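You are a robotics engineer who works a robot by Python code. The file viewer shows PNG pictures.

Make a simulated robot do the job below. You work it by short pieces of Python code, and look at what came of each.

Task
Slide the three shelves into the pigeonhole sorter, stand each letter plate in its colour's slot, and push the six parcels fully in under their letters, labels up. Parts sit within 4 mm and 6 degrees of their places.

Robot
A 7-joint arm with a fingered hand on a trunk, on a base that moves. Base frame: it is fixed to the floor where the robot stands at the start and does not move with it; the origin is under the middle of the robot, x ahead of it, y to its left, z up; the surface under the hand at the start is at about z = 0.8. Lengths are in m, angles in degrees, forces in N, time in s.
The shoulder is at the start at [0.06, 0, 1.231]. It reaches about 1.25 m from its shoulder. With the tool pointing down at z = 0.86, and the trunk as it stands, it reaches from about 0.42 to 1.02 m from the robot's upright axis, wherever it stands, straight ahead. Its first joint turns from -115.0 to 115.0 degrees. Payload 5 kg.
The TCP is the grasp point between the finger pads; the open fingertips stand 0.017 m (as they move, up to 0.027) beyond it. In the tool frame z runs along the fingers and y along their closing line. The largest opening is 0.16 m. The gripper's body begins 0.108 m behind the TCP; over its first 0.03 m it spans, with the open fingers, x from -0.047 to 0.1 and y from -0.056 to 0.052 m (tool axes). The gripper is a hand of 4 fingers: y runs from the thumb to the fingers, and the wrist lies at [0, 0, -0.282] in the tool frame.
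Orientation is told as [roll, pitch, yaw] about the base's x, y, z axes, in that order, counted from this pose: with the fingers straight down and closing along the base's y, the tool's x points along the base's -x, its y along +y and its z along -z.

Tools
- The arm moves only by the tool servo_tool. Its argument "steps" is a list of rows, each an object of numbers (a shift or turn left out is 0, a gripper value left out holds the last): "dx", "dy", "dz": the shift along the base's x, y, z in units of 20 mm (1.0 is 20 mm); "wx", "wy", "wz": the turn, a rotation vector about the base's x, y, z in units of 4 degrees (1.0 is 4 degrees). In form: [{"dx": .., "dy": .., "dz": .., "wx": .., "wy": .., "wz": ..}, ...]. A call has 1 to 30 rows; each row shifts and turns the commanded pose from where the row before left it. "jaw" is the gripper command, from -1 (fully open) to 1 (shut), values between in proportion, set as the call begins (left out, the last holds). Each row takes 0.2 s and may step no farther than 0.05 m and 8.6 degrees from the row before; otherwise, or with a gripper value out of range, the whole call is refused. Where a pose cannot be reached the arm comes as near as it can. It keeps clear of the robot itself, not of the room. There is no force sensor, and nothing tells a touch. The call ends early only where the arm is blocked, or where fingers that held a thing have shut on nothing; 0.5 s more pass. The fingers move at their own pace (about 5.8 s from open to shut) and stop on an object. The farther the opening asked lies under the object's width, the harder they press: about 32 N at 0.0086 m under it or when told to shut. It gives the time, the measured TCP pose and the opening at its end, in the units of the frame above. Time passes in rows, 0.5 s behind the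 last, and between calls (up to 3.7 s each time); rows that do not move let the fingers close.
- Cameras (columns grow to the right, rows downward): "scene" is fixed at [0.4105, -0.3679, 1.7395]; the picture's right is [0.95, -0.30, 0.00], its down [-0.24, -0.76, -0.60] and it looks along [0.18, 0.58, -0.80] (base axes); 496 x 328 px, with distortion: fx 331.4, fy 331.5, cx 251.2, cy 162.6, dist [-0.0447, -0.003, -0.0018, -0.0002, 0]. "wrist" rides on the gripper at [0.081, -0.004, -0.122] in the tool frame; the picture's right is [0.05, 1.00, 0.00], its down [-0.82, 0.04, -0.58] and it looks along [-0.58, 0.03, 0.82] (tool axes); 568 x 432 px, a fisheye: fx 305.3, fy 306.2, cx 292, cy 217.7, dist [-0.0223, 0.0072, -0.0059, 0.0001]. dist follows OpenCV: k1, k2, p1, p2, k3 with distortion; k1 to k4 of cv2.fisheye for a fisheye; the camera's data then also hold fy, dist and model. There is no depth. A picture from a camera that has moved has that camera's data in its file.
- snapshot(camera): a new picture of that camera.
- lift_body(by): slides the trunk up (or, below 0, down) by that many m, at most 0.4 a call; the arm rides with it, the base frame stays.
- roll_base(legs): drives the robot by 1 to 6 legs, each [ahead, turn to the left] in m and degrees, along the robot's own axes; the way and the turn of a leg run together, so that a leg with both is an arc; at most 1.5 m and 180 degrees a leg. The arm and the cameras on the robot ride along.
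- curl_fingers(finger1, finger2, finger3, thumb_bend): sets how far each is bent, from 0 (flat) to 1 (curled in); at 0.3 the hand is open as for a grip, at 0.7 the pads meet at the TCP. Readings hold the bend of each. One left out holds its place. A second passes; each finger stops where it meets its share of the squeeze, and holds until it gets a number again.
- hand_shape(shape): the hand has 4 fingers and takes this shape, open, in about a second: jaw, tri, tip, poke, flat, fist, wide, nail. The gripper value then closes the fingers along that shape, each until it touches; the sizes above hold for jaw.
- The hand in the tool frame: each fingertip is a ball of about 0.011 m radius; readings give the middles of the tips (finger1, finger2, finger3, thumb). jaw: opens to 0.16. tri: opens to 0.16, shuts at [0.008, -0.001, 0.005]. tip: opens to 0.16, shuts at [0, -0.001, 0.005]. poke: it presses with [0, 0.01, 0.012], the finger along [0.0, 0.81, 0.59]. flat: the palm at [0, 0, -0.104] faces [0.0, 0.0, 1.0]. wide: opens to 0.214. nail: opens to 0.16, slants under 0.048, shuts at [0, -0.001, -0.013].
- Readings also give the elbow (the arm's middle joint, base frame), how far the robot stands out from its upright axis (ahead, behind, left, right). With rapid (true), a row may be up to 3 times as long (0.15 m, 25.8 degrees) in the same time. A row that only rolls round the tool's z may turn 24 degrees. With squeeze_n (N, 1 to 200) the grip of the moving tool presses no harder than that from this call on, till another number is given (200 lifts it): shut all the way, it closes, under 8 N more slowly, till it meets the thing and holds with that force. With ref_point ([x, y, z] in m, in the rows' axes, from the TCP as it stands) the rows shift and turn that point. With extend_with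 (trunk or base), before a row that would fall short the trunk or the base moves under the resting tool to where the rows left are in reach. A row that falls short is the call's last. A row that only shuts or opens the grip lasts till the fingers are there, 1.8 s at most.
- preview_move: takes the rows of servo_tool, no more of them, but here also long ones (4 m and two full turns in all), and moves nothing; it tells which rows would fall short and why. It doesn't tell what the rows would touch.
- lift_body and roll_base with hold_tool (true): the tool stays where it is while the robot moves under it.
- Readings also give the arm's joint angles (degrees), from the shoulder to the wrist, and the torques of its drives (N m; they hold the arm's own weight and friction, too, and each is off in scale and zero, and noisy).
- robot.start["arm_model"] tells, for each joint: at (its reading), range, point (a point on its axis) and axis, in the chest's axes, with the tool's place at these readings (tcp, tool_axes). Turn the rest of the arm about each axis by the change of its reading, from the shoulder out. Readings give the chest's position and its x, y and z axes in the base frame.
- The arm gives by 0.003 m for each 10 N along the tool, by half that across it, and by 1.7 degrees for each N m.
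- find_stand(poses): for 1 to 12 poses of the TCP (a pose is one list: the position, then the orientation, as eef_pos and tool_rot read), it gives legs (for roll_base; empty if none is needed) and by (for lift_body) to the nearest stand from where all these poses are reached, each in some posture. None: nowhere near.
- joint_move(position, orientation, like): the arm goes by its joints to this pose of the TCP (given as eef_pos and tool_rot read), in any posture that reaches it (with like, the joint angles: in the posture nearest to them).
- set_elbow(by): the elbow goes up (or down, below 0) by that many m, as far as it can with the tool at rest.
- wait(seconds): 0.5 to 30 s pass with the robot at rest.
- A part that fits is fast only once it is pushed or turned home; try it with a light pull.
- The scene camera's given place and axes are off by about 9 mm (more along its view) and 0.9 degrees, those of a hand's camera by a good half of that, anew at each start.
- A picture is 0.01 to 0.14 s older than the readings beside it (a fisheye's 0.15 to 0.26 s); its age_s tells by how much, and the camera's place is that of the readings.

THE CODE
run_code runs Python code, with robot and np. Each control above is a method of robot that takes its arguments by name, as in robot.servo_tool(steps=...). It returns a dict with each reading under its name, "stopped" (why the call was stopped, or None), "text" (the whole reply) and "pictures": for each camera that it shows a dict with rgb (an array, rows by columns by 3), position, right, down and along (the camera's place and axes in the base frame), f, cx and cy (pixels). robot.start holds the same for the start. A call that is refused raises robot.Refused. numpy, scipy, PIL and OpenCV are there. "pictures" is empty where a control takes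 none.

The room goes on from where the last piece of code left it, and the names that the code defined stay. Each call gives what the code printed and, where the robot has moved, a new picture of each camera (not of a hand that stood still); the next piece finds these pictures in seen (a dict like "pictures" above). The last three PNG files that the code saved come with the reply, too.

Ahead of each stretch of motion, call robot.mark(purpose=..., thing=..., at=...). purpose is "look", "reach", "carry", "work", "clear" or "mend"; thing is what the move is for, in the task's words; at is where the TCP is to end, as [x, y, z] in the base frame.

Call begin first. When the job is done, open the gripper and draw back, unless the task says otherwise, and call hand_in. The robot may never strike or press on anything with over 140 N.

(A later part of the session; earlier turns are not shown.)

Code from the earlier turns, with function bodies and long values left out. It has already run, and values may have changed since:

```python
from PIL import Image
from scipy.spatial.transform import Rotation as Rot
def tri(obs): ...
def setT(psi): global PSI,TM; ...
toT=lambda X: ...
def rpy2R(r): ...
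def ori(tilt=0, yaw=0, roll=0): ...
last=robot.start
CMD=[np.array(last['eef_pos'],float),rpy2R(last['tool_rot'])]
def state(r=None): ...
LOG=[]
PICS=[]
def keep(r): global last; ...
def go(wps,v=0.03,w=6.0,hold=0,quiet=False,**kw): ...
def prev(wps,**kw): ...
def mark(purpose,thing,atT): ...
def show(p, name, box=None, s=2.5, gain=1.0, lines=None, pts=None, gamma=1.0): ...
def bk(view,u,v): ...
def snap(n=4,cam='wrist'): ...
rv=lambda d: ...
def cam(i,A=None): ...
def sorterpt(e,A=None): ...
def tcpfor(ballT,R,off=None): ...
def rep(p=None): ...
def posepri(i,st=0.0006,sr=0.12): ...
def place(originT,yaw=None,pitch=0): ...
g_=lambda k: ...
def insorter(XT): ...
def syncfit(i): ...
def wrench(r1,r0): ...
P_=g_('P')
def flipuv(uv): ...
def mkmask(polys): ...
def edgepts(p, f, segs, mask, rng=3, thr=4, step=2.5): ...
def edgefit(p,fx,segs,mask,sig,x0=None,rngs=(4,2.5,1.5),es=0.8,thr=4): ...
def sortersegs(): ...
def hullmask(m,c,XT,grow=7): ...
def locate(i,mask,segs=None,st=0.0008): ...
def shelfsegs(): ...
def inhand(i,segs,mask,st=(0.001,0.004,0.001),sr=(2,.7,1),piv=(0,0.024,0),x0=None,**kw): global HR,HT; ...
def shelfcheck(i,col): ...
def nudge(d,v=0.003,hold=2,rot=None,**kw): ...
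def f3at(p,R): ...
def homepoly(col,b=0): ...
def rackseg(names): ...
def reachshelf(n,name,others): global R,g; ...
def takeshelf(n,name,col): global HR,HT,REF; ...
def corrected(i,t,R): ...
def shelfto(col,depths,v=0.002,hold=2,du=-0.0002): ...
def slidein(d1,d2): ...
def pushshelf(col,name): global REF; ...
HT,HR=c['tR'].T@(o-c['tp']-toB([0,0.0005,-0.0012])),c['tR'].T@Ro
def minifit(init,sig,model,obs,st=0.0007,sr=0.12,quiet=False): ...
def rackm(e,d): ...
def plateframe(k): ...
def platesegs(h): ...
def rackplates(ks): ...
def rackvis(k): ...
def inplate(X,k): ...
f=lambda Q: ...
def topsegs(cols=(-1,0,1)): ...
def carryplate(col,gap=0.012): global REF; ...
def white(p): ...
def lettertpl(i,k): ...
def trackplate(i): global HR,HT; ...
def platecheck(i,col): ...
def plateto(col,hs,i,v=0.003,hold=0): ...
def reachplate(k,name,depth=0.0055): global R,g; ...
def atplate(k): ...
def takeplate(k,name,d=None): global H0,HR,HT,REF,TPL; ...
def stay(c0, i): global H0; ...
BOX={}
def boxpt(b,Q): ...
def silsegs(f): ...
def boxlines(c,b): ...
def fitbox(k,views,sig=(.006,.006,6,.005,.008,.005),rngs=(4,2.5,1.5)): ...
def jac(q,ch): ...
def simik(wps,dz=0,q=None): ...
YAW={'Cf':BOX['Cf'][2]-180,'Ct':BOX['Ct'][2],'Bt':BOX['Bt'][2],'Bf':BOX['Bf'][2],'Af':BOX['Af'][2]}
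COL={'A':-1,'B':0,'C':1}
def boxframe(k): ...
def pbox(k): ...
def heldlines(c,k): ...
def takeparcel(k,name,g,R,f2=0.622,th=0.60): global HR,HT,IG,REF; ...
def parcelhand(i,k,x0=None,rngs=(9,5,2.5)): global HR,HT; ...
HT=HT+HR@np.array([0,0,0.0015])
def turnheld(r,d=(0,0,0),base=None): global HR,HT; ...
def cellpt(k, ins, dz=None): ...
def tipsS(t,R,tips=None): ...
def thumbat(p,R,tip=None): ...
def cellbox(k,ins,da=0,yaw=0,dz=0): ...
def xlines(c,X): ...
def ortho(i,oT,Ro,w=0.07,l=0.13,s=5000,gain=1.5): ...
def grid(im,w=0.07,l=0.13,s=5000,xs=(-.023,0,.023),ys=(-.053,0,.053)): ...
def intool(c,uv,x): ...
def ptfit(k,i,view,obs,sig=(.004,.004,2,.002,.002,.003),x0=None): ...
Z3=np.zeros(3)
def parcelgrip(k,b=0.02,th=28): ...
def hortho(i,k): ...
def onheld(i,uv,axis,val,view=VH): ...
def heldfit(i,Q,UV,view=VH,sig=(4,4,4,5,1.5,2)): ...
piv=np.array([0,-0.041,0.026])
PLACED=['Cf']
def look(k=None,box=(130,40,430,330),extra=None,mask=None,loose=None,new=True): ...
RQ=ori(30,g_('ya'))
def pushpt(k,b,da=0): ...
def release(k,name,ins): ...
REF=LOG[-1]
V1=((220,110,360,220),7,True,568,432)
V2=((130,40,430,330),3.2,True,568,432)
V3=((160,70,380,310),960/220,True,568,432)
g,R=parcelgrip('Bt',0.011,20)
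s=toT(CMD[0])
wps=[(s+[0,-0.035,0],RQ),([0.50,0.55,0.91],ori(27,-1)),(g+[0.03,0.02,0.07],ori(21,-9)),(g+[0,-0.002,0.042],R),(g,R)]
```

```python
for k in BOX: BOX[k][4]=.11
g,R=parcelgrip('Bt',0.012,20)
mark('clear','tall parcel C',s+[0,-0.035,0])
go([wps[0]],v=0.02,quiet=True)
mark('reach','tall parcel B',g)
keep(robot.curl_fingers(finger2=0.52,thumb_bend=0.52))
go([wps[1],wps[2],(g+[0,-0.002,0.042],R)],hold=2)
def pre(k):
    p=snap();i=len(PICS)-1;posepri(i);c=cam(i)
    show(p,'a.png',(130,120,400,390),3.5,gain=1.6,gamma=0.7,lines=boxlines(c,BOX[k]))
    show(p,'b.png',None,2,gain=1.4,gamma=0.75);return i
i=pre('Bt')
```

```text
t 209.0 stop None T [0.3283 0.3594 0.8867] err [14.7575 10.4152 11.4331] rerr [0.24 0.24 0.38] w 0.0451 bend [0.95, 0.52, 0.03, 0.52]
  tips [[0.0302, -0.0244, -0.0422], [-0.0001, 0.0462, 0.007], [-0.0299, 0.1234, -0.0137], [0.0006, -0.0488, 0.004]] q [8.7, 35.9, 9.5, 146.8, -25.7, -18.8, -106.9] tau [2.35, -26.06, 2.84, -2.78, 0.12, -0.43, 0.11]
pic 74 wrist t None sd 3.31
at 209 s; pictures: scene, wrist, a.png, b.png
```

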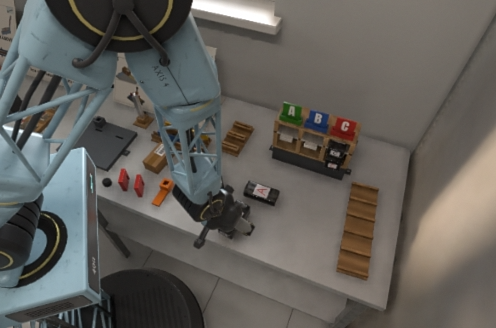

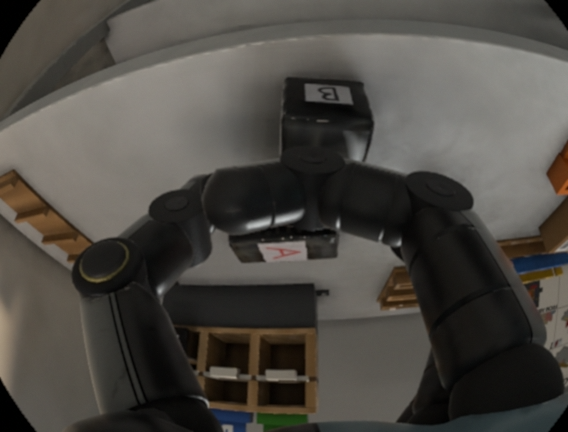

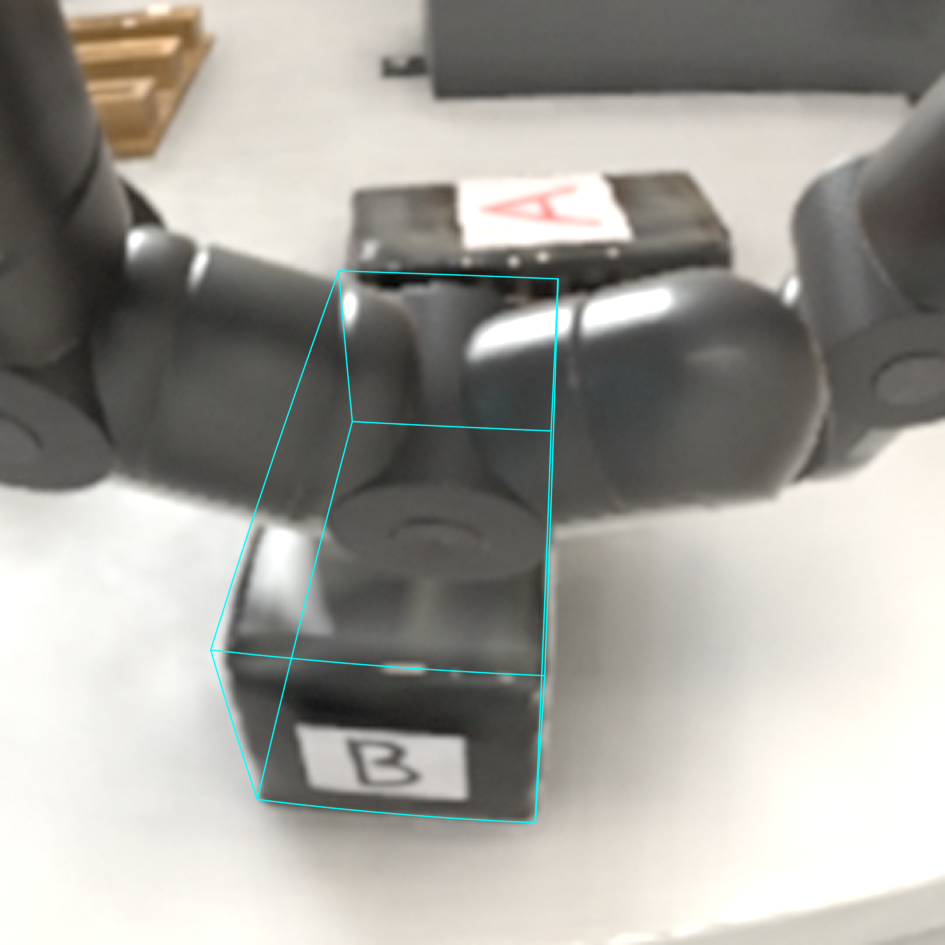

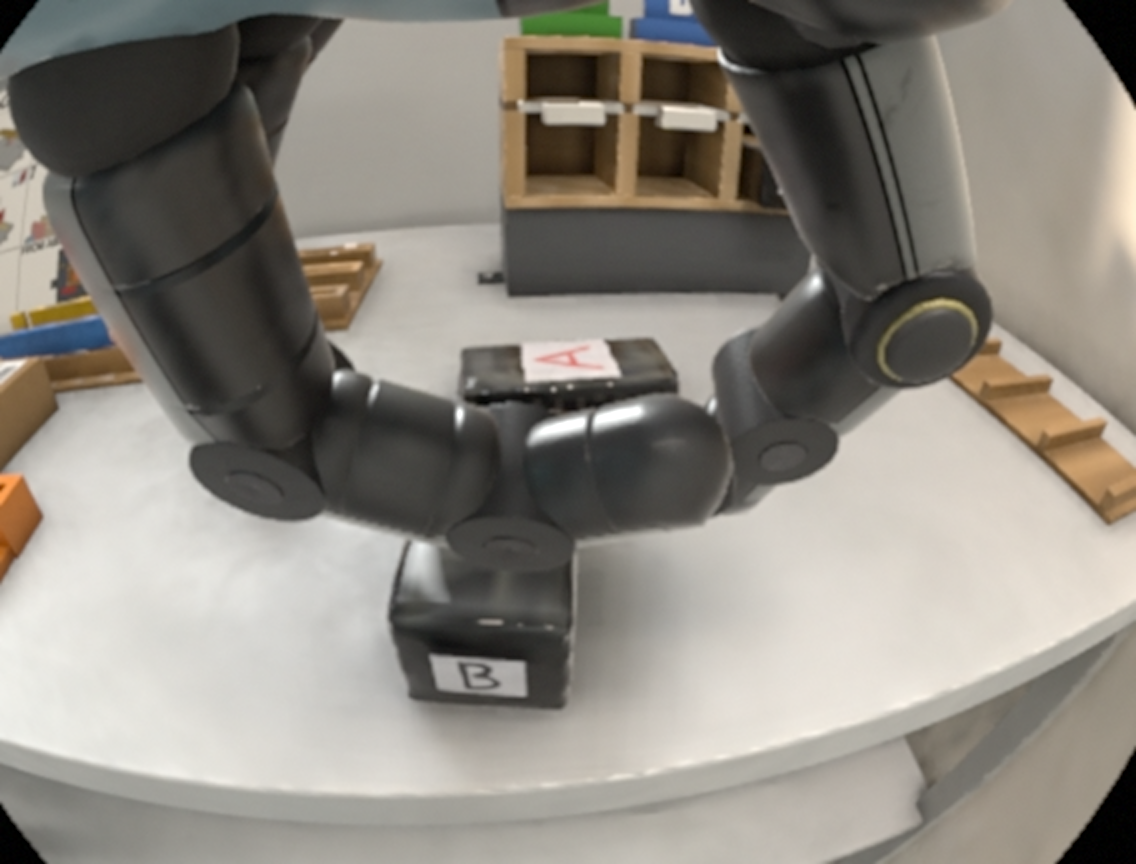

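```python
print(last['text'][:900])
print([j['range'] for j in robot.start['arm_model']['joints']] if 'joints' in robot.start['arm_model'] else robot.start['arm_model'])
CMD0=(CMD[0].copy(),CMD[1].copy())
```

```text
time_s: 209.0
eef_pos: [0.4823, 0.066, 0.8867]
tool_rot: [0.3, -20.2, 40.7]
grip_width: 0.0451
shape: fingers
bend: [0.95, 0.52, 0.03, 0.52]
fingertips: [[0.0302, -0.0244, -0.0422], [-0.0001, 0.0462, 0.007], [-0.0299, 0.1234, -0.0137], [0.0006, -0.0488, 0.004]]
joint angles: [8.7, 35.9, 9.5, 146.8, -25.7, -18.8, -106.9]
joint torques: [2.35, -26.06, 2.84, -2.78, 0.12, -0.43, 0.11]
elbow: [0.3865, -0.0423, 1.6119]
out of reach, approached as far as the arm can: row 12 (row 12: joint 4 at its end (1 is at the shoulder); short by 0.006 m and 0.0 degrees)
joints allow a turn about the tool's z of: [360.0, -140.0]
trunk travel left (down, up): [-0.586, 0.404]
robot x, y, heading: [-0.0008, 0.001, -0.2]
stands out: [0.54, 0.31, 0.35, 0.35]
chest position: [-0.0011, 0.0009, 1.2311]
chest axes: [[1.0, -0.0001, 0.0004], [0.0001, 1.0, -0.0002], [-0.0004, 0.0002, 1.0]]
{'at': [-32.92, 16.28, 18.41, 104.24, -5.86, 60.4, -36.46], 'range': [[-112.0, 112.0], [-18.0, 155.0], [-147.0, 147.0], [2.0, 147.0], [-164.0, 164.0], [-115.0, 115.0], [-172.0, 172.0]], 'point': [[0.0599, -0.0003, -0.0999], [0.0599, -0.0003, 0.0001], [0.0952, 0.0225, 0.1438], [0.203, 0.1085, 0.4678], [0.2954, 0.2261, 0.4324], [0.4573, 0.4452, 0.2776], [0.4573, 0.4452, 0.2076]], 'axis': [[0.0, 0.0002, -1.0], [-0.5435, 0.8394, 0.0002], [0.2353, 0.1522, 0.9599], [-0.7702, 0.6317, 0.0886], [0.5168, 0.6994, -0.4938], [-0.8043, 0.5942, -0.0001], [0.0002, 0.0001, -1.0]], 'slides': [False, False, False, False, False, False, False], 'tcp': [0.4573, 0.4453, -0.0041], 'tool_axes': [[-1.0, -0.0001, -0.0002], [-0.0001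, 1.0, 0.0001], [0.0002, 0.0001, -1.0]]}
at 209 s; pictures: none, as the robot has not moved
```

```python
CMD[0]=np.array(last['eef_pos'],float);CMD[1]=rpy2R(last['tool_rot'])
obs=[((0,-1,.5),Z3,(386,763)),((-1,-1,0),Z3,(260,802)),((1,-1,0),Z3,(536,824)),((-1,-1,1),Z3,(217,653)),((1,-1,1),Z3,(549,679))]
Bn=ptfit('Bt',74,'a.png',obs,sig=(.003,.003,.3,.0005,.0002,.002));print(Bn,BOX['Bt'])
BOX['Bt'][:2]=Bn[:2]
for th in (18,17):
    g,R=parcelgrip('Bt',0.012,th);d=rv([0,0,YAW['Bt']])@[0,1,0]
    wps=[(g+d*0.006+[0,0,0.034],R),(g,R)]
    prev(wps);simik([(str(j),a,b) for j,(a,b) in enumerate(wps)])
rep()
```

```text
[-0.5  3.  -0.2 -0.6 -0.5 -0.9  0.7 -0.8  0.3 -0.6]
[ 0.3219  0.3937 -9.7673  0.0496  0.11    0.0439] [ 0.3214  0.3948 -9.7755  0.05    0.11    0.044 ]
every row is in reach
fingertips at the last pose, as now bent (base frame): [[0.45, 0.021, 0.866], [0.438, 0.103, 0.829], [0.405, 0.176, 0.858], [0.499, 0.03, 0.831]]
   0 [   4.   38.    6.  147.  -22.  -20. -108.]
   1 [   2.   44.    4.  146.  -21.  -25. -110.]
every row is in reach
fingertips at the last pose, as now bent (base frame): [[0.451, 0.022, 0.867], [0.438, 0.103, 0.829], [0.405, 0.176, 0.858], [0.499, 0.03, 0.831]]
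   0 [   3.   38.    6.  146.  -21.  -19. -108.]
   1 [   2.   43.    4.  146.  -20.  -24. -110.]
est [0.3289 0.3597 0.8865] err [ 0.6  0.3 -0.2] rerr [-0.03  0.08  0.01] cam-eef [ 1.3  0.6 -0.3]
at 209 s; pictures: scene, wrist
```

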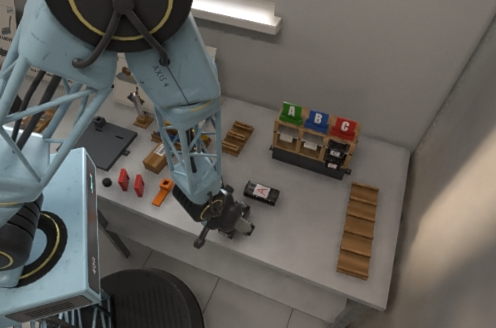

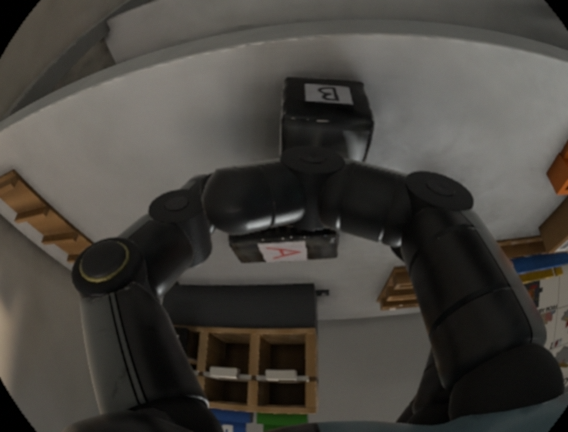

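```python
def takeparcel(k,name,g,R,via=(),up=(0,0,0.04),f2=0.622,th=0.60):
    global HT,HR,REF,IG
    r=go(list(via)+[(g,R)],v=0.012)
    if np.linalg.norm(np.array(r['eef_pos'])-CMD[0])>0.004: print('SHORT',r['text']);return
    keep(robot.curl_fingers(finger2=f2,thumb_bend=th));state();REF=LOG[-1]
    p=snap();IG=i=len(PICS)-1;posepri(i);c=cam(i);o,Ro=boxframe(k);HT,HR=c['tR'].T@(o-c['tp']),c['tR'].T@Ro
    show(p,'a.png',(160,110,380,330),4,gain=1.4,gamma=0.7,lines=heldlines(c,k))
    mark('carry',name,sorterpt((COL[k[0]]*P_+0.008,-0.04,0.97 if k[1]=='f' else 0.911)))
    go([(g+[0,0,0.003],R),(g+np.array(up),R)],v=0.012,hold=1)
    p=snap();show(p,'b.png',(160,110,380,330),4,gain=1.4,gamma=0.7,lines=heldlines(c,k))
    Image.fromarray(np.hstack([hortho(IG,k),hortho(IG+1,k)])).save('c.png')
g,R=parcelgrip('Bt',0.014,17.5)
takeparcel('Bt','tall parcel B',g,R,via=[(g+d*0.005+[0,0,0.034],R)],up=d*0.014+[0,0,0.045])
```

```text
t 210.5 stop None T [0.3138 0.3534 0.8357] err [-0.6314  1.2826  2.3713] rerr [-0.2   0.03 -0.02] w 0.0451 bend [0.95, 0.52, 0.03, 0.52]
  tips [[0.0302, -0.0244, -0.0422], [-0.0001, 0.0462, 0.007], [-0.0299, 0.1234, -0.0137], [0.0006, -0.0488, 0.004]] q [2.0, 43.2, 4.7, 145.7, -19.8, -23.5, -110.2] tau [2.21, -28.98, 2.19, 0.01, -0.08, -0.14, 0.1]
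t 211.8 stop None T [0.3144 0.3538 0.8356] err [-0.0936  1.7307  2.2713] rerr [-0.08  0.11 -0.09] w 0.0402 bend [0.95, 0.54, 0.03, 0.62]
  tips [[0.0302, -0.0244, -0.0422], [0.0, 0.0412, 0.0092], [-0.0299, 0.1234, -0.0137], [0.0003, -0.0297, 0.0043]] q [2.3, 43.0, 4.9, 145.7, -20.0, -23.3, -110.0] tau [1.74, -27.58, 2.22, 0.15, -0.1, 0.33, 0.11]
pic 75 wrist t None sd 2.92
t 213.2 stop None T [0.3198 0.3655 0.8786] err [ 2.9209 -0.4152  0.2713] rerr [-0.3   0.05 -0.02] w 0.0398 bend [0.95, 0.53, 0.03, 0.62]
  tips [[0.0302, -0.0244, -0.0422], [0.0001, 0.0443, 0.0089], [-0.0299, 0.1234, -0.0137], [-0.0005, -0.0282, 0.0039]] q [3.8, 36.1, 7.9, 146.0, -21.5, -16.5, -107.0] tau [2.81, -27.38, 2.68, -2.32, -0.09, -0.47, 0.17]
pic 76 wrist t None sd 2.3
at 213 s; pictures: scene, wrist, a.png, b.png, c.png
```

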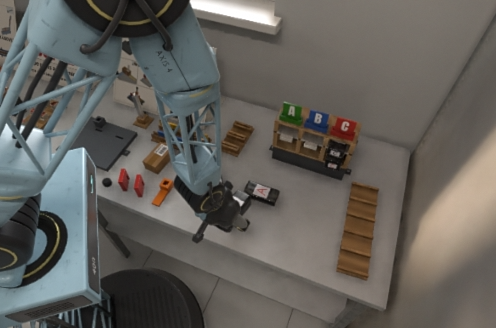

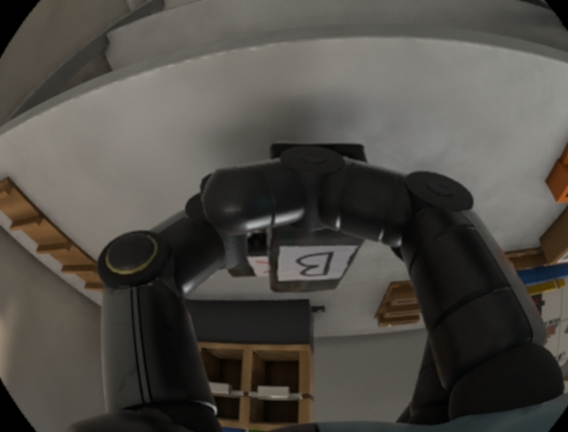

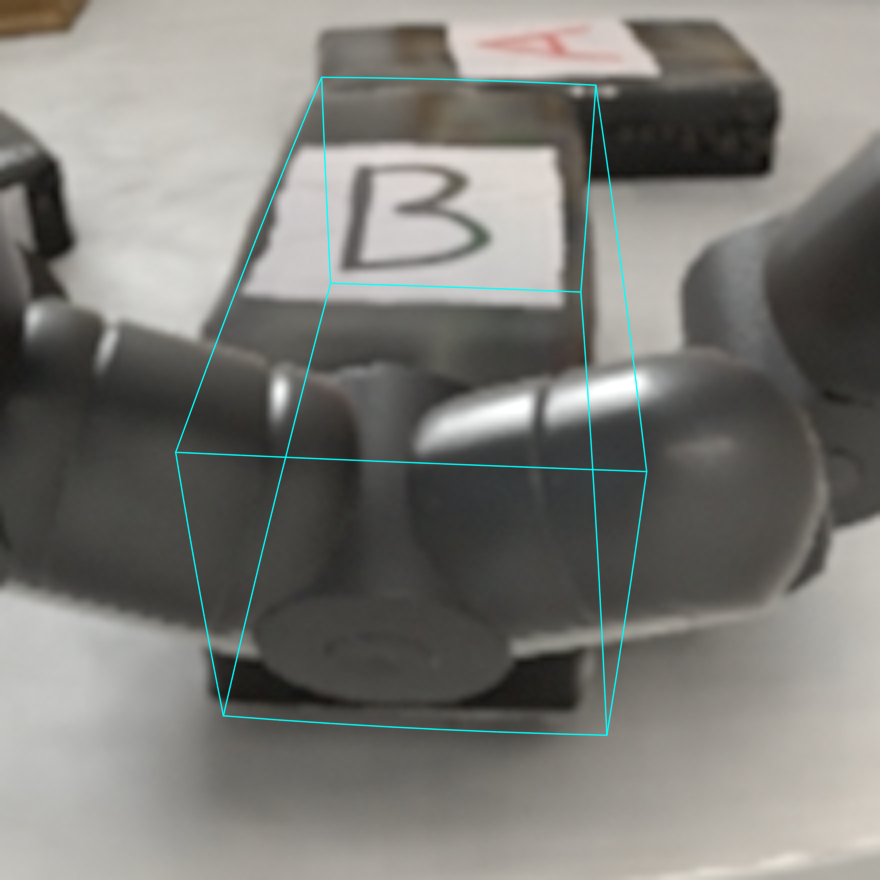

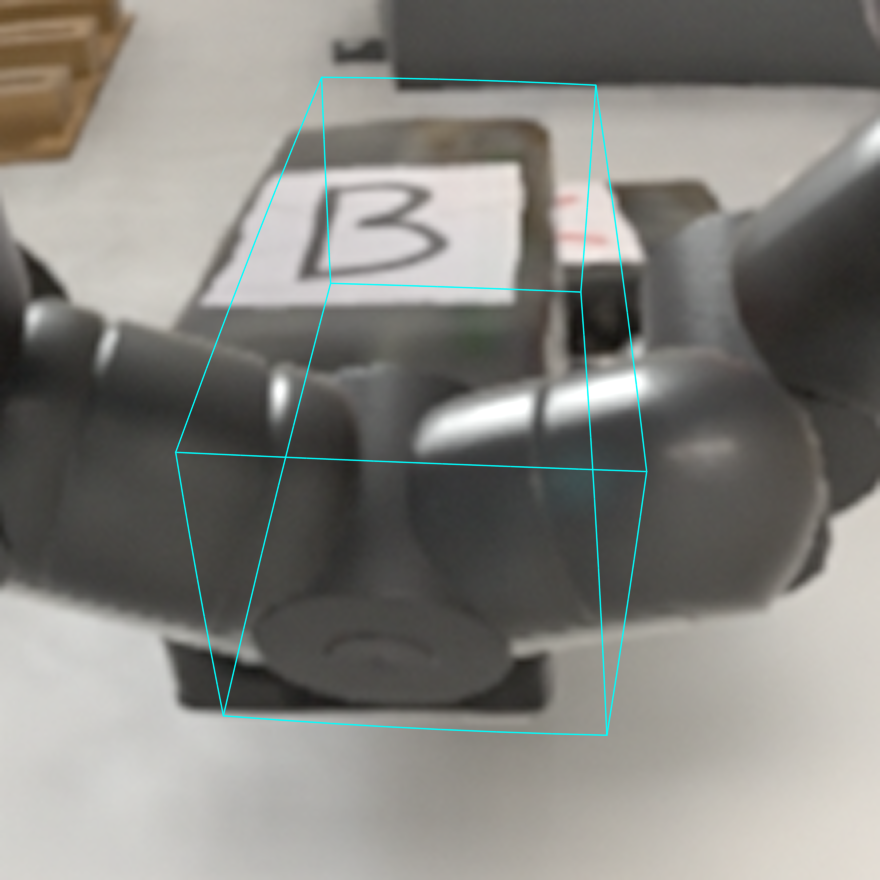

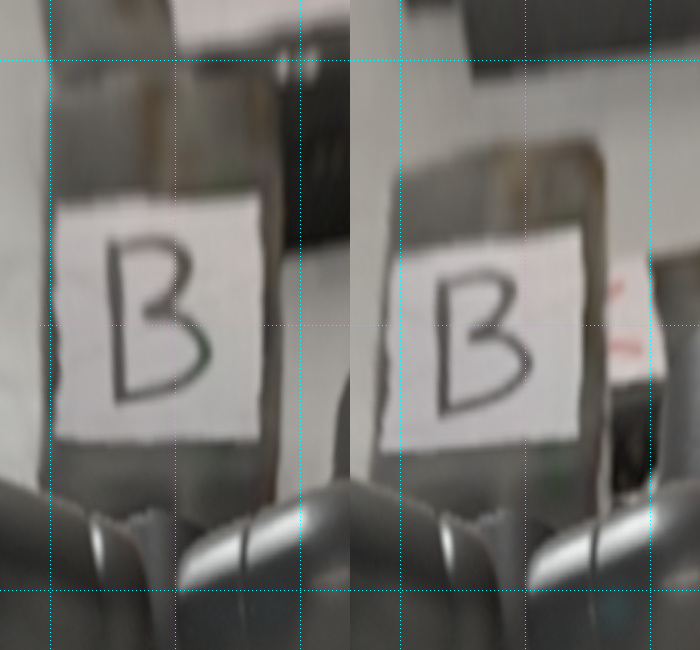

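```python
for k in ('Bt','Ct','At'): BOX[k][3:]=[.05,.11,.042]
def twofit(k,L0,B0,L1,B1,zg):
    global piv
    piv=np.array([0,-0.042,zg]);sc=np.array([BOX[k][3]/2,BOX[k][4]/2,BOX[k][5]])
    rb=[(-sc[0]+.001,-sc[1]+.0005,0.0005),(sc[0]-.001,-sc[1]+.0005,0.0005)]
    LB=[(-.021,.0245,sc[2]),(.021,.0245,sc[2]),(.021,-.0245,sc[2]),(-.021,-.0245,sc[2])]
    heldfit(IG,rb+rb+LB,B0+B0+L0,sig=(.4,1,2,3,3,.5))
    Q=[onheld(IG,uv,2,sc[2]) for uv in L0];print((np.array(Q)*1000).round(1).T)
    heldfit(IG+1,Q+rb,L1+B1)
    tp=np.array(last['fingertips']);print('tips in parcel',((tp[[1,3]]-HT)@HR*1000).round(1))
twofit('Bt',[(301,146),(557,146),(565,308),(240,293)],[(211,701),(583,711)],[(277,176),(521,162),(517,303),(198,306)],[(180,710),(547,713)],0.028)
t,R=place(cellpt('Bt',-0.035,0.005));print(t,np.degrees(Rot.from_matrix(TM.T@R@ori(17.5).T@TM).as_rotvec()))
print(tipsS(*place(cellpt('Bt',0.062,0.001))))
wps=[([0.35,0.40,0.905],ori(19,-7)),([0.455,0.495,0.916],R),(t,R)]
prev(wps);go(wps,hold=2)
i=look('Bt')
```

```text
x [-0.  -0.9  0.3 -2.9  1.2  1.6] res [-0.4  1.   0.4 -0.  -0.4  1.   0.4 -0.   0.9  0.1 -0.2 -0.5 -1.  -0.   0.3 -2.4]
[[-20.4  20.9  20.5 -21.3]
 [ 24.3  25.4 -24.5 -22.1]
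 [ 42.   42.   42.   42. ]]
x [-3.9 -3.7 -1.1 -5.7 -0.4  0.2] res [ 0.9  0.  -0.8 -0.1  0.5 -0.3 -0.1 -0.1  0.1  0.6 -0.5 -0.1]
tips in parcel [[-35.6 -39.1  26.9]
 [ 37.1 -39.2  25.8]]
[0.4761 0.5428 0.9161] [3.8241 4.7427 1.1418]
[[  36.6  -77.6  938.3]
 [ -35.6  -32.1  907.4]
 [-112.1  -13.5  945.8]
 [  37.1  -32.2  906.3]]
every row is in reach
fingertips at the last pose, as now bent (base frame): [[0.707, 0.061, 0.944], [0.681, 0.141, 0.914], [0.634, 0.204, 0.952], [0.736, 0.095, 0.912]]
t 215.7 stop None T [0.4782 0.5448 0.9167] err [2.0379 2.0424 0.6082] rerr [-0.    0.14  0.09] w 0.0398 bend [0.95, 0.53, 0.03, 0.62]
  tips [[0.0302, -0.0244, -0.0422], [0.0001, 0.0443, 0.0089], [-0.0299, 0.1234, -0.0137], [0.0003, -0.0268, 0.0043]] q [29.9, 50.9, 40.9, 111.5, -33.0, 19.3, -113.7] tau [2.53, -37.14, 10.96, -8.42, 0.33, -0.47, 0.23]
pic 77 wrist t None sd 3.03
locate 77 n 297 mad 0.32 d [ 1.5 -0.2 -0.4] [-0.05  0.03 -0.02] err [3.8 1.5 0.3]
[[ -21.3  -21.1  -21.4  -21.3   28.7   28.9   28.6   28.7]
 [-143.6 -143.6  -33.6  -33.6 -143.5 -143.5  -33.5  -33.5]
 [ 884.9  926.9  884.8  926.8  884.7  926.7  884.6  926.6]]
[[  40.6 -173.1  942.5]
 [ -31.8 -127.6  911.8]
 [-108.2 -109.2  950.4]
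 [  39.5 -128.3  910. ]]
at 216 s; pictures: scene, wrist, a.png, b.png
```

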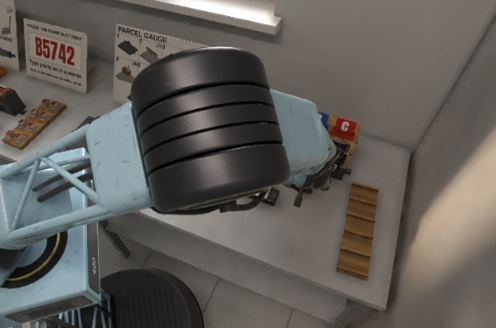

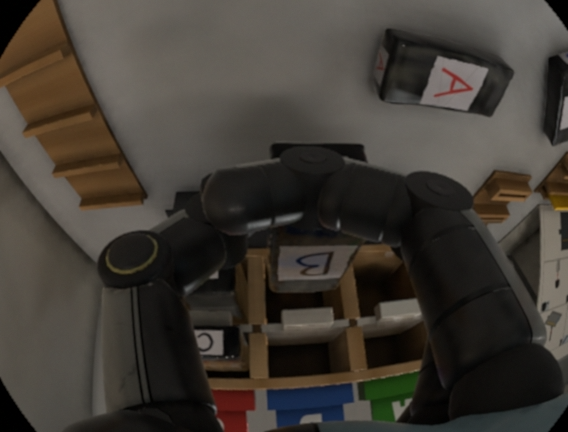

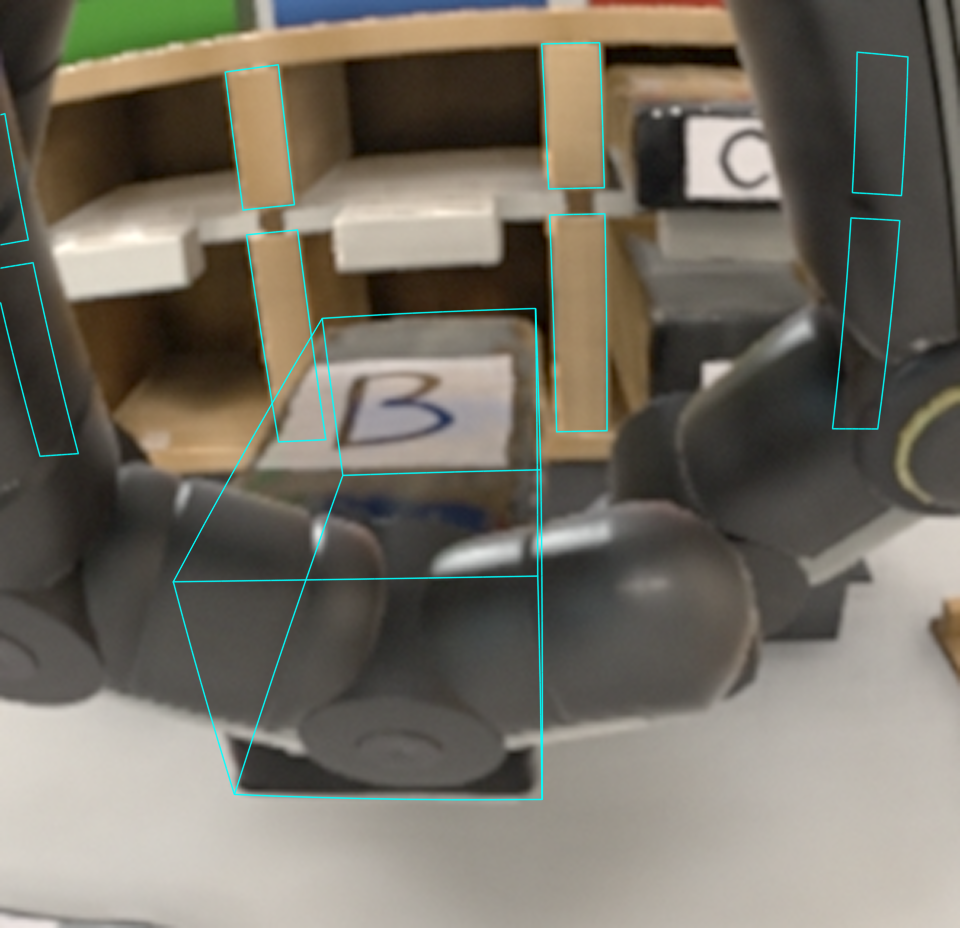

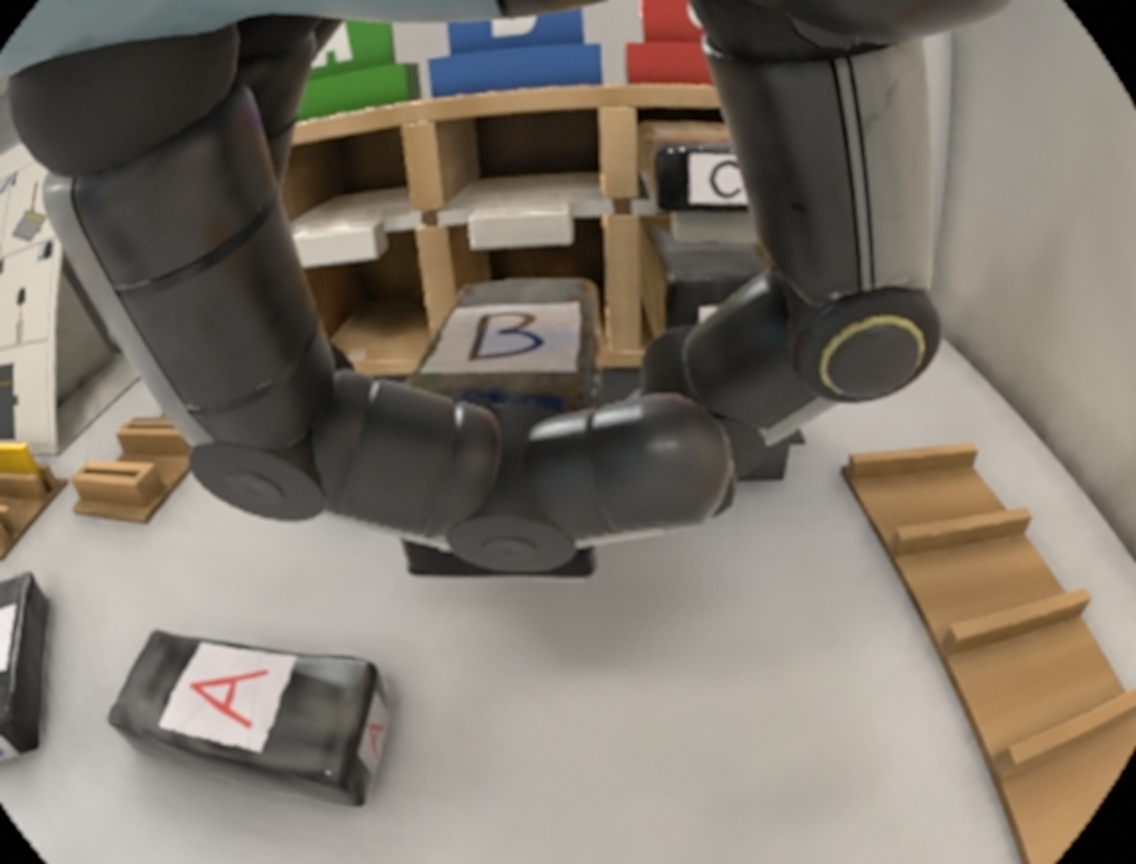

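```python
REF=LOG[-1]
off=np.array([-0.0022,0,0])
w=[place(cellpt('Bt',a,b),yaw=g_('ya')+0.4) for a,b in ((-0.012,0.0045),(-0.002,0.007),(0.048,0.006),(0.061,0.001))]
go([(t+off,R) for t,R in w],v=0.012,hold=2);print(wrench(LOG[-1],REF))
i=look('Bt')
```

```text
t 218.2 stop None T [0.4754 0.6384 0.9143] err [ 1.896  -0.4023  2.2082] rerr [ 0.1   0.14 -0.21] w 0.0398 bend [0.95, 0.53, 0.02, 0.62]
  tips [[0.0302, -0.0244, -0.0422], [0.0001, 0.0443, 0.0089], [-0.0296, 0.1243, -0.0143], [0.0003, -0.0268, 0.0043]] q [20.8, 54.7, 39.8, 101.5, -32.4, 23.1, -109.9] tau [2.96, -38.83, 11.24, -9.98, 0.26, -0.53, 0.15]
[ 0.8 -0.8  2.9]
pic 78 wrist t None sd 0.79
locate 78 n 376 mad 0.15 d [ 0.6  0.2 -0.3] [0.01 0.02 0.06] err [ 2.3 -0.5  1.6]
[[-24.6 -24.5 -25.  -24.9  25.4  25.5  25.   25.1]
 [-49.6 -49.6  60.4  60.4 -49.4 -49.4  60.6  60.6]
 [882.2 924.2 882.3 924.3 882.1 924.1 882.2 924.2]]
[[  37.3  -79.   939.8]
 [ -35.2  -33.7  909.1]
 [-112.5  -16.   948.2]
 [  36.1  -34.2  907.4]]
at 218 s; pictures: scene, wrist, a.png, b.png
```

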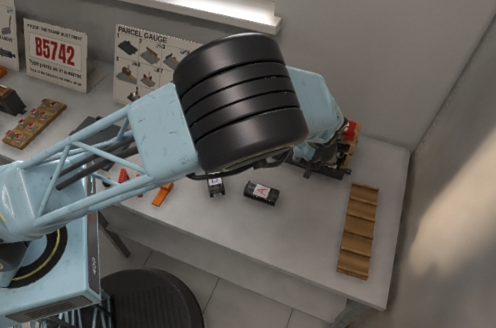

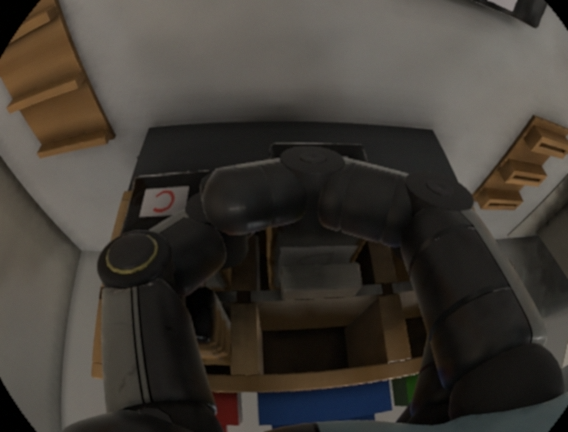

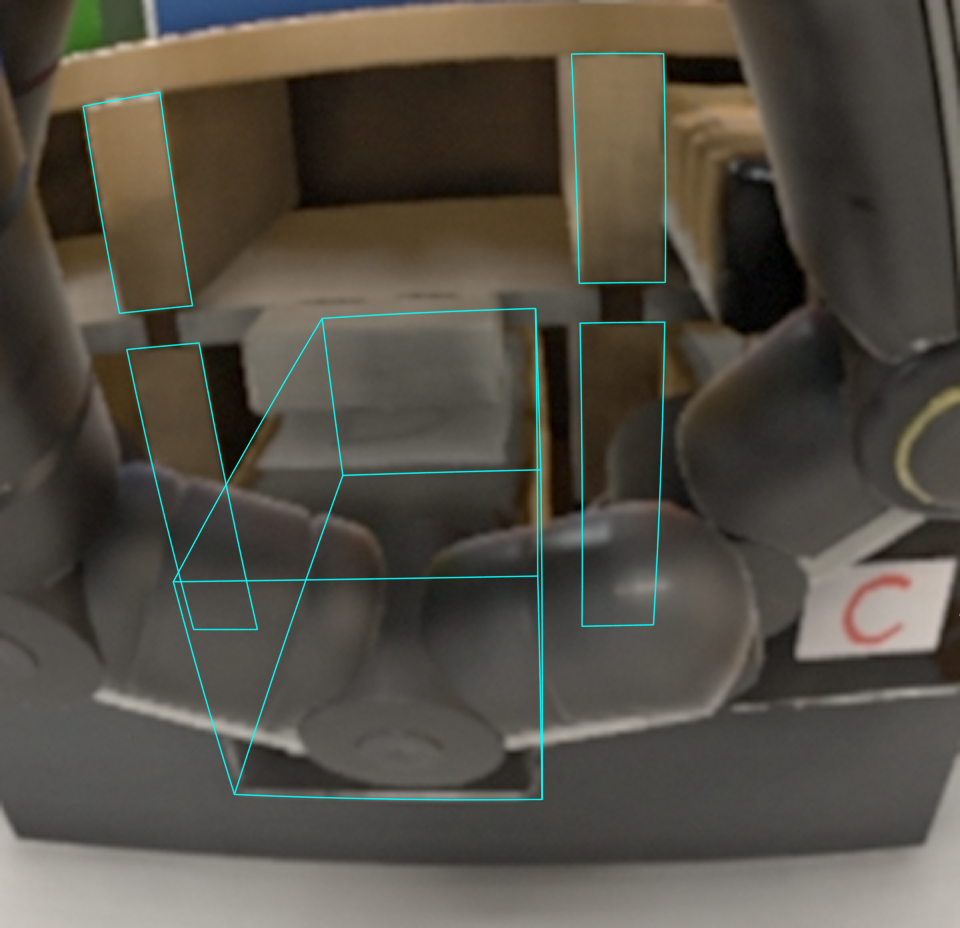

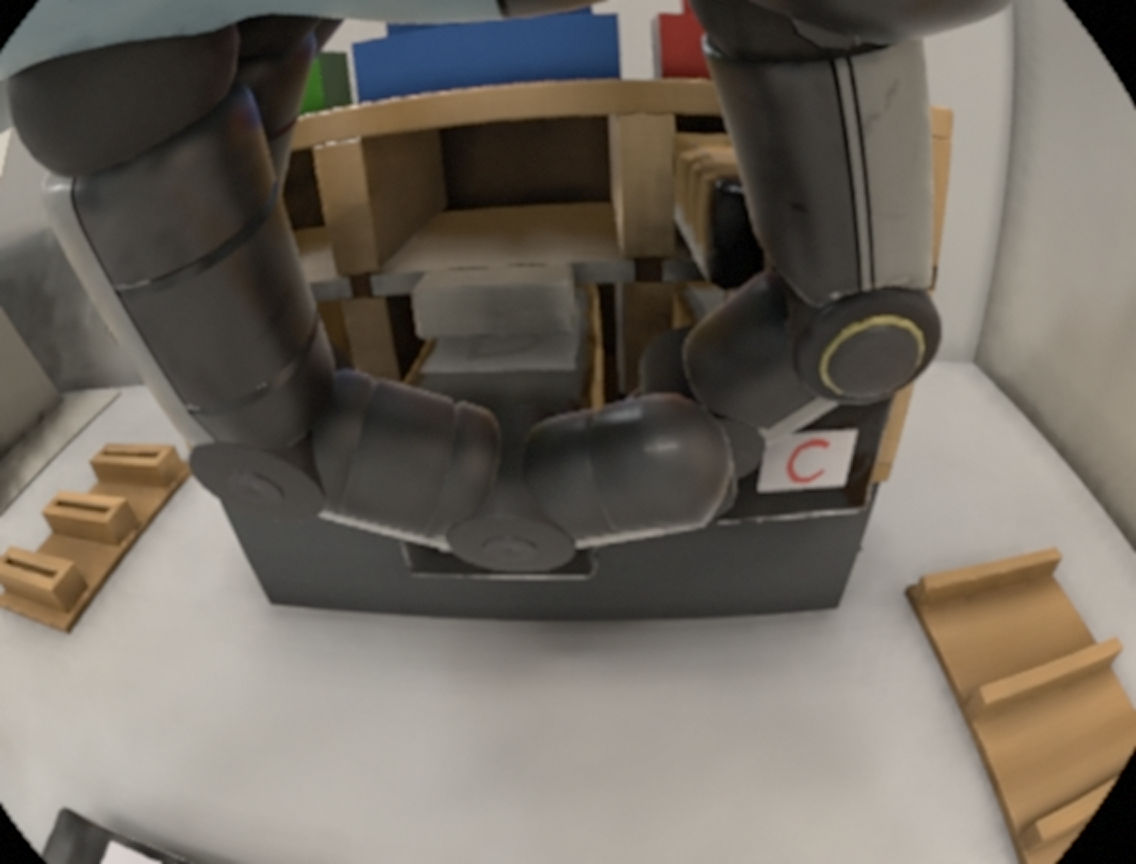

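```python
nudge([0,0.5,-2.7],hold=0)
def release(k,name,ins,th=0.575):
    bb=ins-0.11-0.024
    mark('reach',name,pushpt(k,bb))
    keep(robot.curl_fingers(finger2=0.505,thumb_bend=th));state()
    s=toT(CMD[0]);e=pushpt(k,bb,-0.0015)
    go([(np.array([s[0],e[1]+0.005,(s[2]+e[2])/2]),RQ),(e,RQ)],v=0.015,quiet=True)
    keep(robot.curl_fingers(finger2=0.675,thumb_bend=0.675));state()
release('Bt','tall parcel B',0.061,0.598)
i=look(loose=cellbox('Bt',0.061),box=(160,70,380,310))
```

```text
t 218.9 stop None T [0.4759 0.6384 0.9113] err [ 2.4631 -0.9536  1.9082] rerr [ 0.1   0.24 -0.27] w 0.0397 bend [0.95, 0.53, 0.02, 0.62]
  tips [[0.0302, -0.0244, -0.0422], [0.0001, 0.0443, 0.0089], [-0.03, 0.1247, -0.0147], [0.0003, -0.0268, 0.0043]] q [20.8, 54.9, 39.8, 101.4, -32.4, 23.0, -109.9] tau [2.94, -38.38, 10.92, -9.32, 0.27, -0.37, 0.05]
force [ 0.5 -1.2  2.1]
t 220.2 stop None T [0.474  0.6379 0.9123] err [ 0.5041 -1.4143  2.9082] rerr [-0.3   0.24  0.23] w 0.039 bend [0.95, 0.51, 0.03, 0.61]
  tips [[0.0302, -0.0244, -0.0422], [-0.0009, 0.0474, 0.0097], [-0.03, 0.123, -0.0148], [-0.0004, -0.028, 0.0033]] q [20.7, 54.9, 39.8, 101.2, -32.5, 23.6, -110.2] tau [2.95, -39.52, 10.15, -10.07, 0.09, -0.57, 0.2]
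t 222.9 stop None T [0.4654 0.5985 0.9046] err [ 0.8503 -0.3653  1.1699] rerr [-0.2   0.26  0.02] w 0.0405 bend [0.95, 0.67, 0.03, 0.67]
  tips [[0.0302, -0.0244, -0.0422], [0.0, 0.0171, 0.0069], [-0.0302, 0.1229, -0.0123], [-0.0002, -0.0194, 0.0042]] q [22.4, 50.5, 34.6, 113.3, -35.9, 3.7, -108.2] tau [2.59, -36.71, 9.51, -7.59, 0.18, -0.69, 0.09]
pic 79 wrist t None sd 1.78
locate 79 n 387 mad 0.31 d [ 0.2  1.4 -1.5] [ 0.21 -0.22  0.11] err [1.7 1.3 0.6]
[[  24.6 -121.3  925.2]
 [ -17.2  -70.7  898.1]
 [-122.9  -54.5  930.4]
 [  19.3  -71.7  900.4]]
at 223 s; pictures: scene, wrist, a.png, b.png
```

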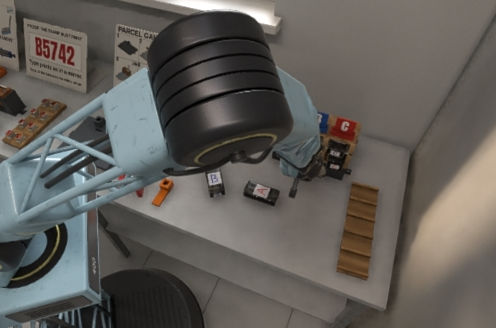

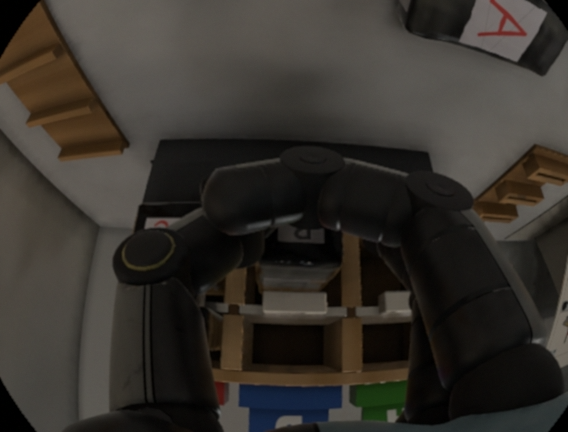

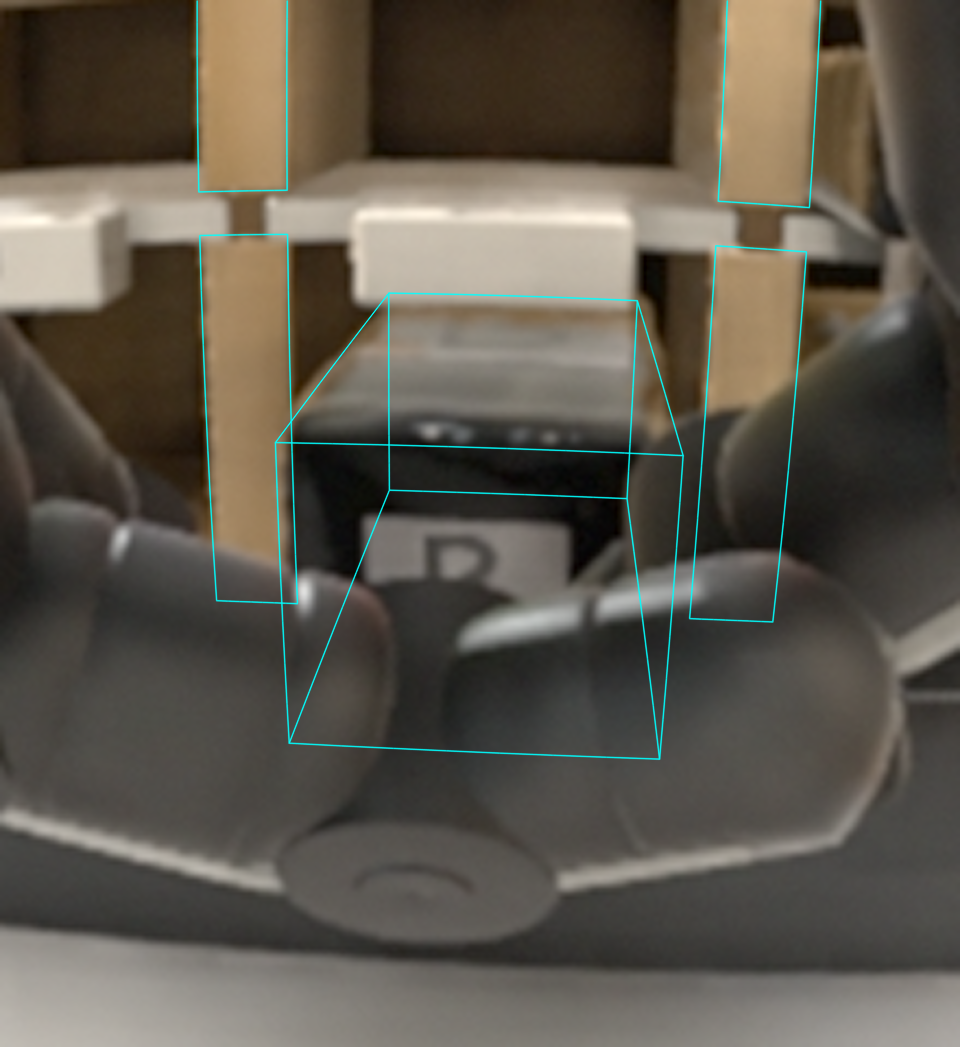

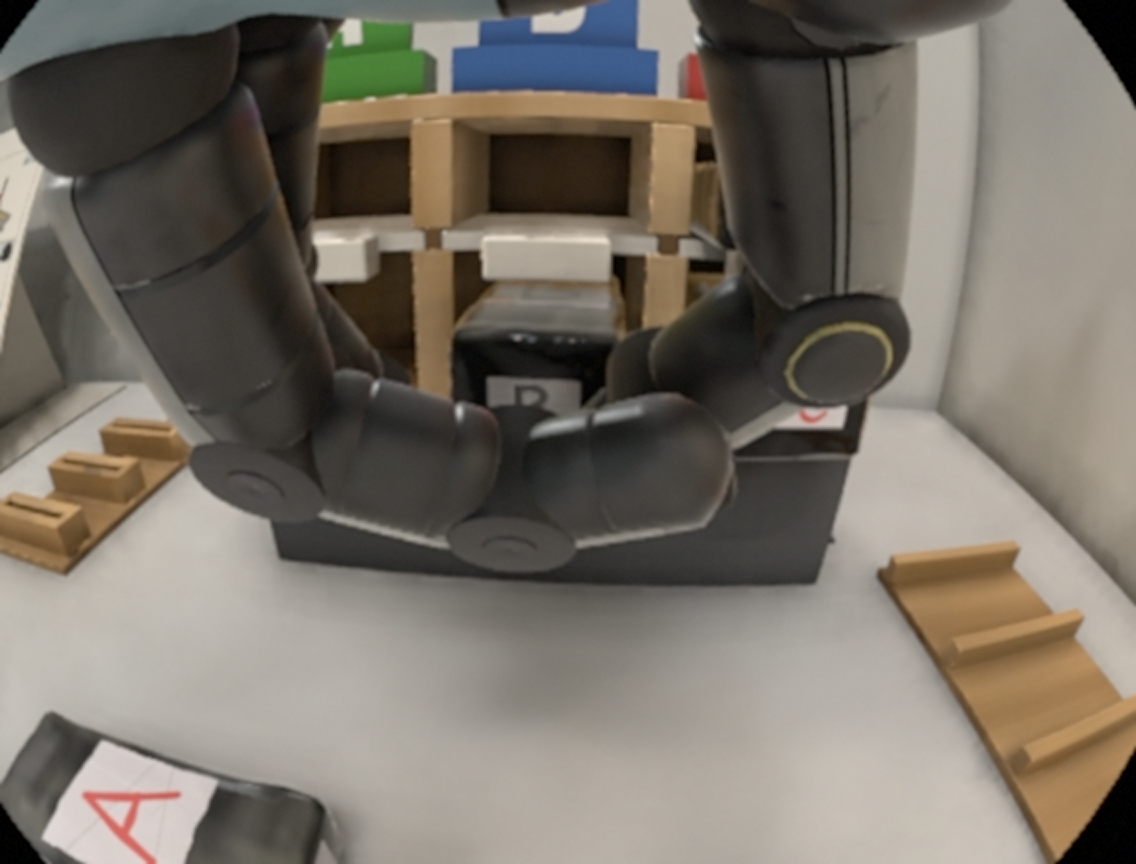

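```python
mark('work','tall parcel B',pushpt('Bt',-0.036));REF=LOG[-1]
go([(pushpt('Bt',-0.0355,-0.0008),RQ)],v=0.007,hold=1);print(wrench(LOG[-1],REF))
i=look(loose=cellbox('Bt',0.085),box=(160,70,380,310))
g,R=parcelgrip('Bf',0.02,22);print(g)
s=toT(CMD[0])
wps=[(s+[0,-0.035,0],RQ),([0.41,0.535,0.905],ori(27,8)),(g+[0.02,0.0,0.06],ori(22,33)),(g+[0,0,0.035],R),(g,R)]
prev(wps)
simik([(str(j),a,b) for j,(a,b) in enumerate(wps)])
```

```text
t 224.9 stop None T [0.4665 0.63   0.9036] err [ 1.5216 -6.3725  0.1699] rerr [-0.7   0.35 -0.33] w 0.0404 bend [0.95, 0.67, 0.03, 0.67]
  tips [[0.0302, -0.0244, -0.0422], [0.0006, 0.0162, 0.0058], [-0.0302, 0.1229, -0.0123], [-0.0003, -0.0178, 0.0039]] q [18.8, 51.6, 33.8, 109.5, -35.1, 5.7, -106.5] tau [-4.21, -39.06, 15.84, -12.72, 0.2, -3.64, -0.13]
[-0.3 12.9  0.3]
pic 80 wrist t None sd 1.72
locate 80 n 409 mad 0.22 d [ 0.1  1.2 -1.3] [ 0.25 -0.2   0.17] err [ 2.1 -5.3 -0.2]
[[  25.4  -90.3  924.8]
 [ -15.2  -40.7  898. ]
 [-121.7  -22.5  929.6]
 [  18.8  -41.   899.9]]
[0.2227 0.4742 0.8267]
every row is in reach
fingertips at the last pose, as now bent (base frame): [[0.497, 0.176, 0.856], [0.459, 0.224, 0.823], [0.354, 0.251, 0.852], [0.493, 0.221, 0.825]]
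   0 [  21.   51.   34.  113.  -36.    3. -108.]
   1 [  25.   47.   36.  123.  -40.    3. -111.]
   2 [  14.   42.   31.  136.  -46.   -1. -118.]
   3 [   8.   44.   26.  136.  -47.   -5. -119.]
   4 [   3.   48.   20.  135.  -46.  -10. -120.]
at 225 s; pictures: scene, wrist, a.png, b.png
```

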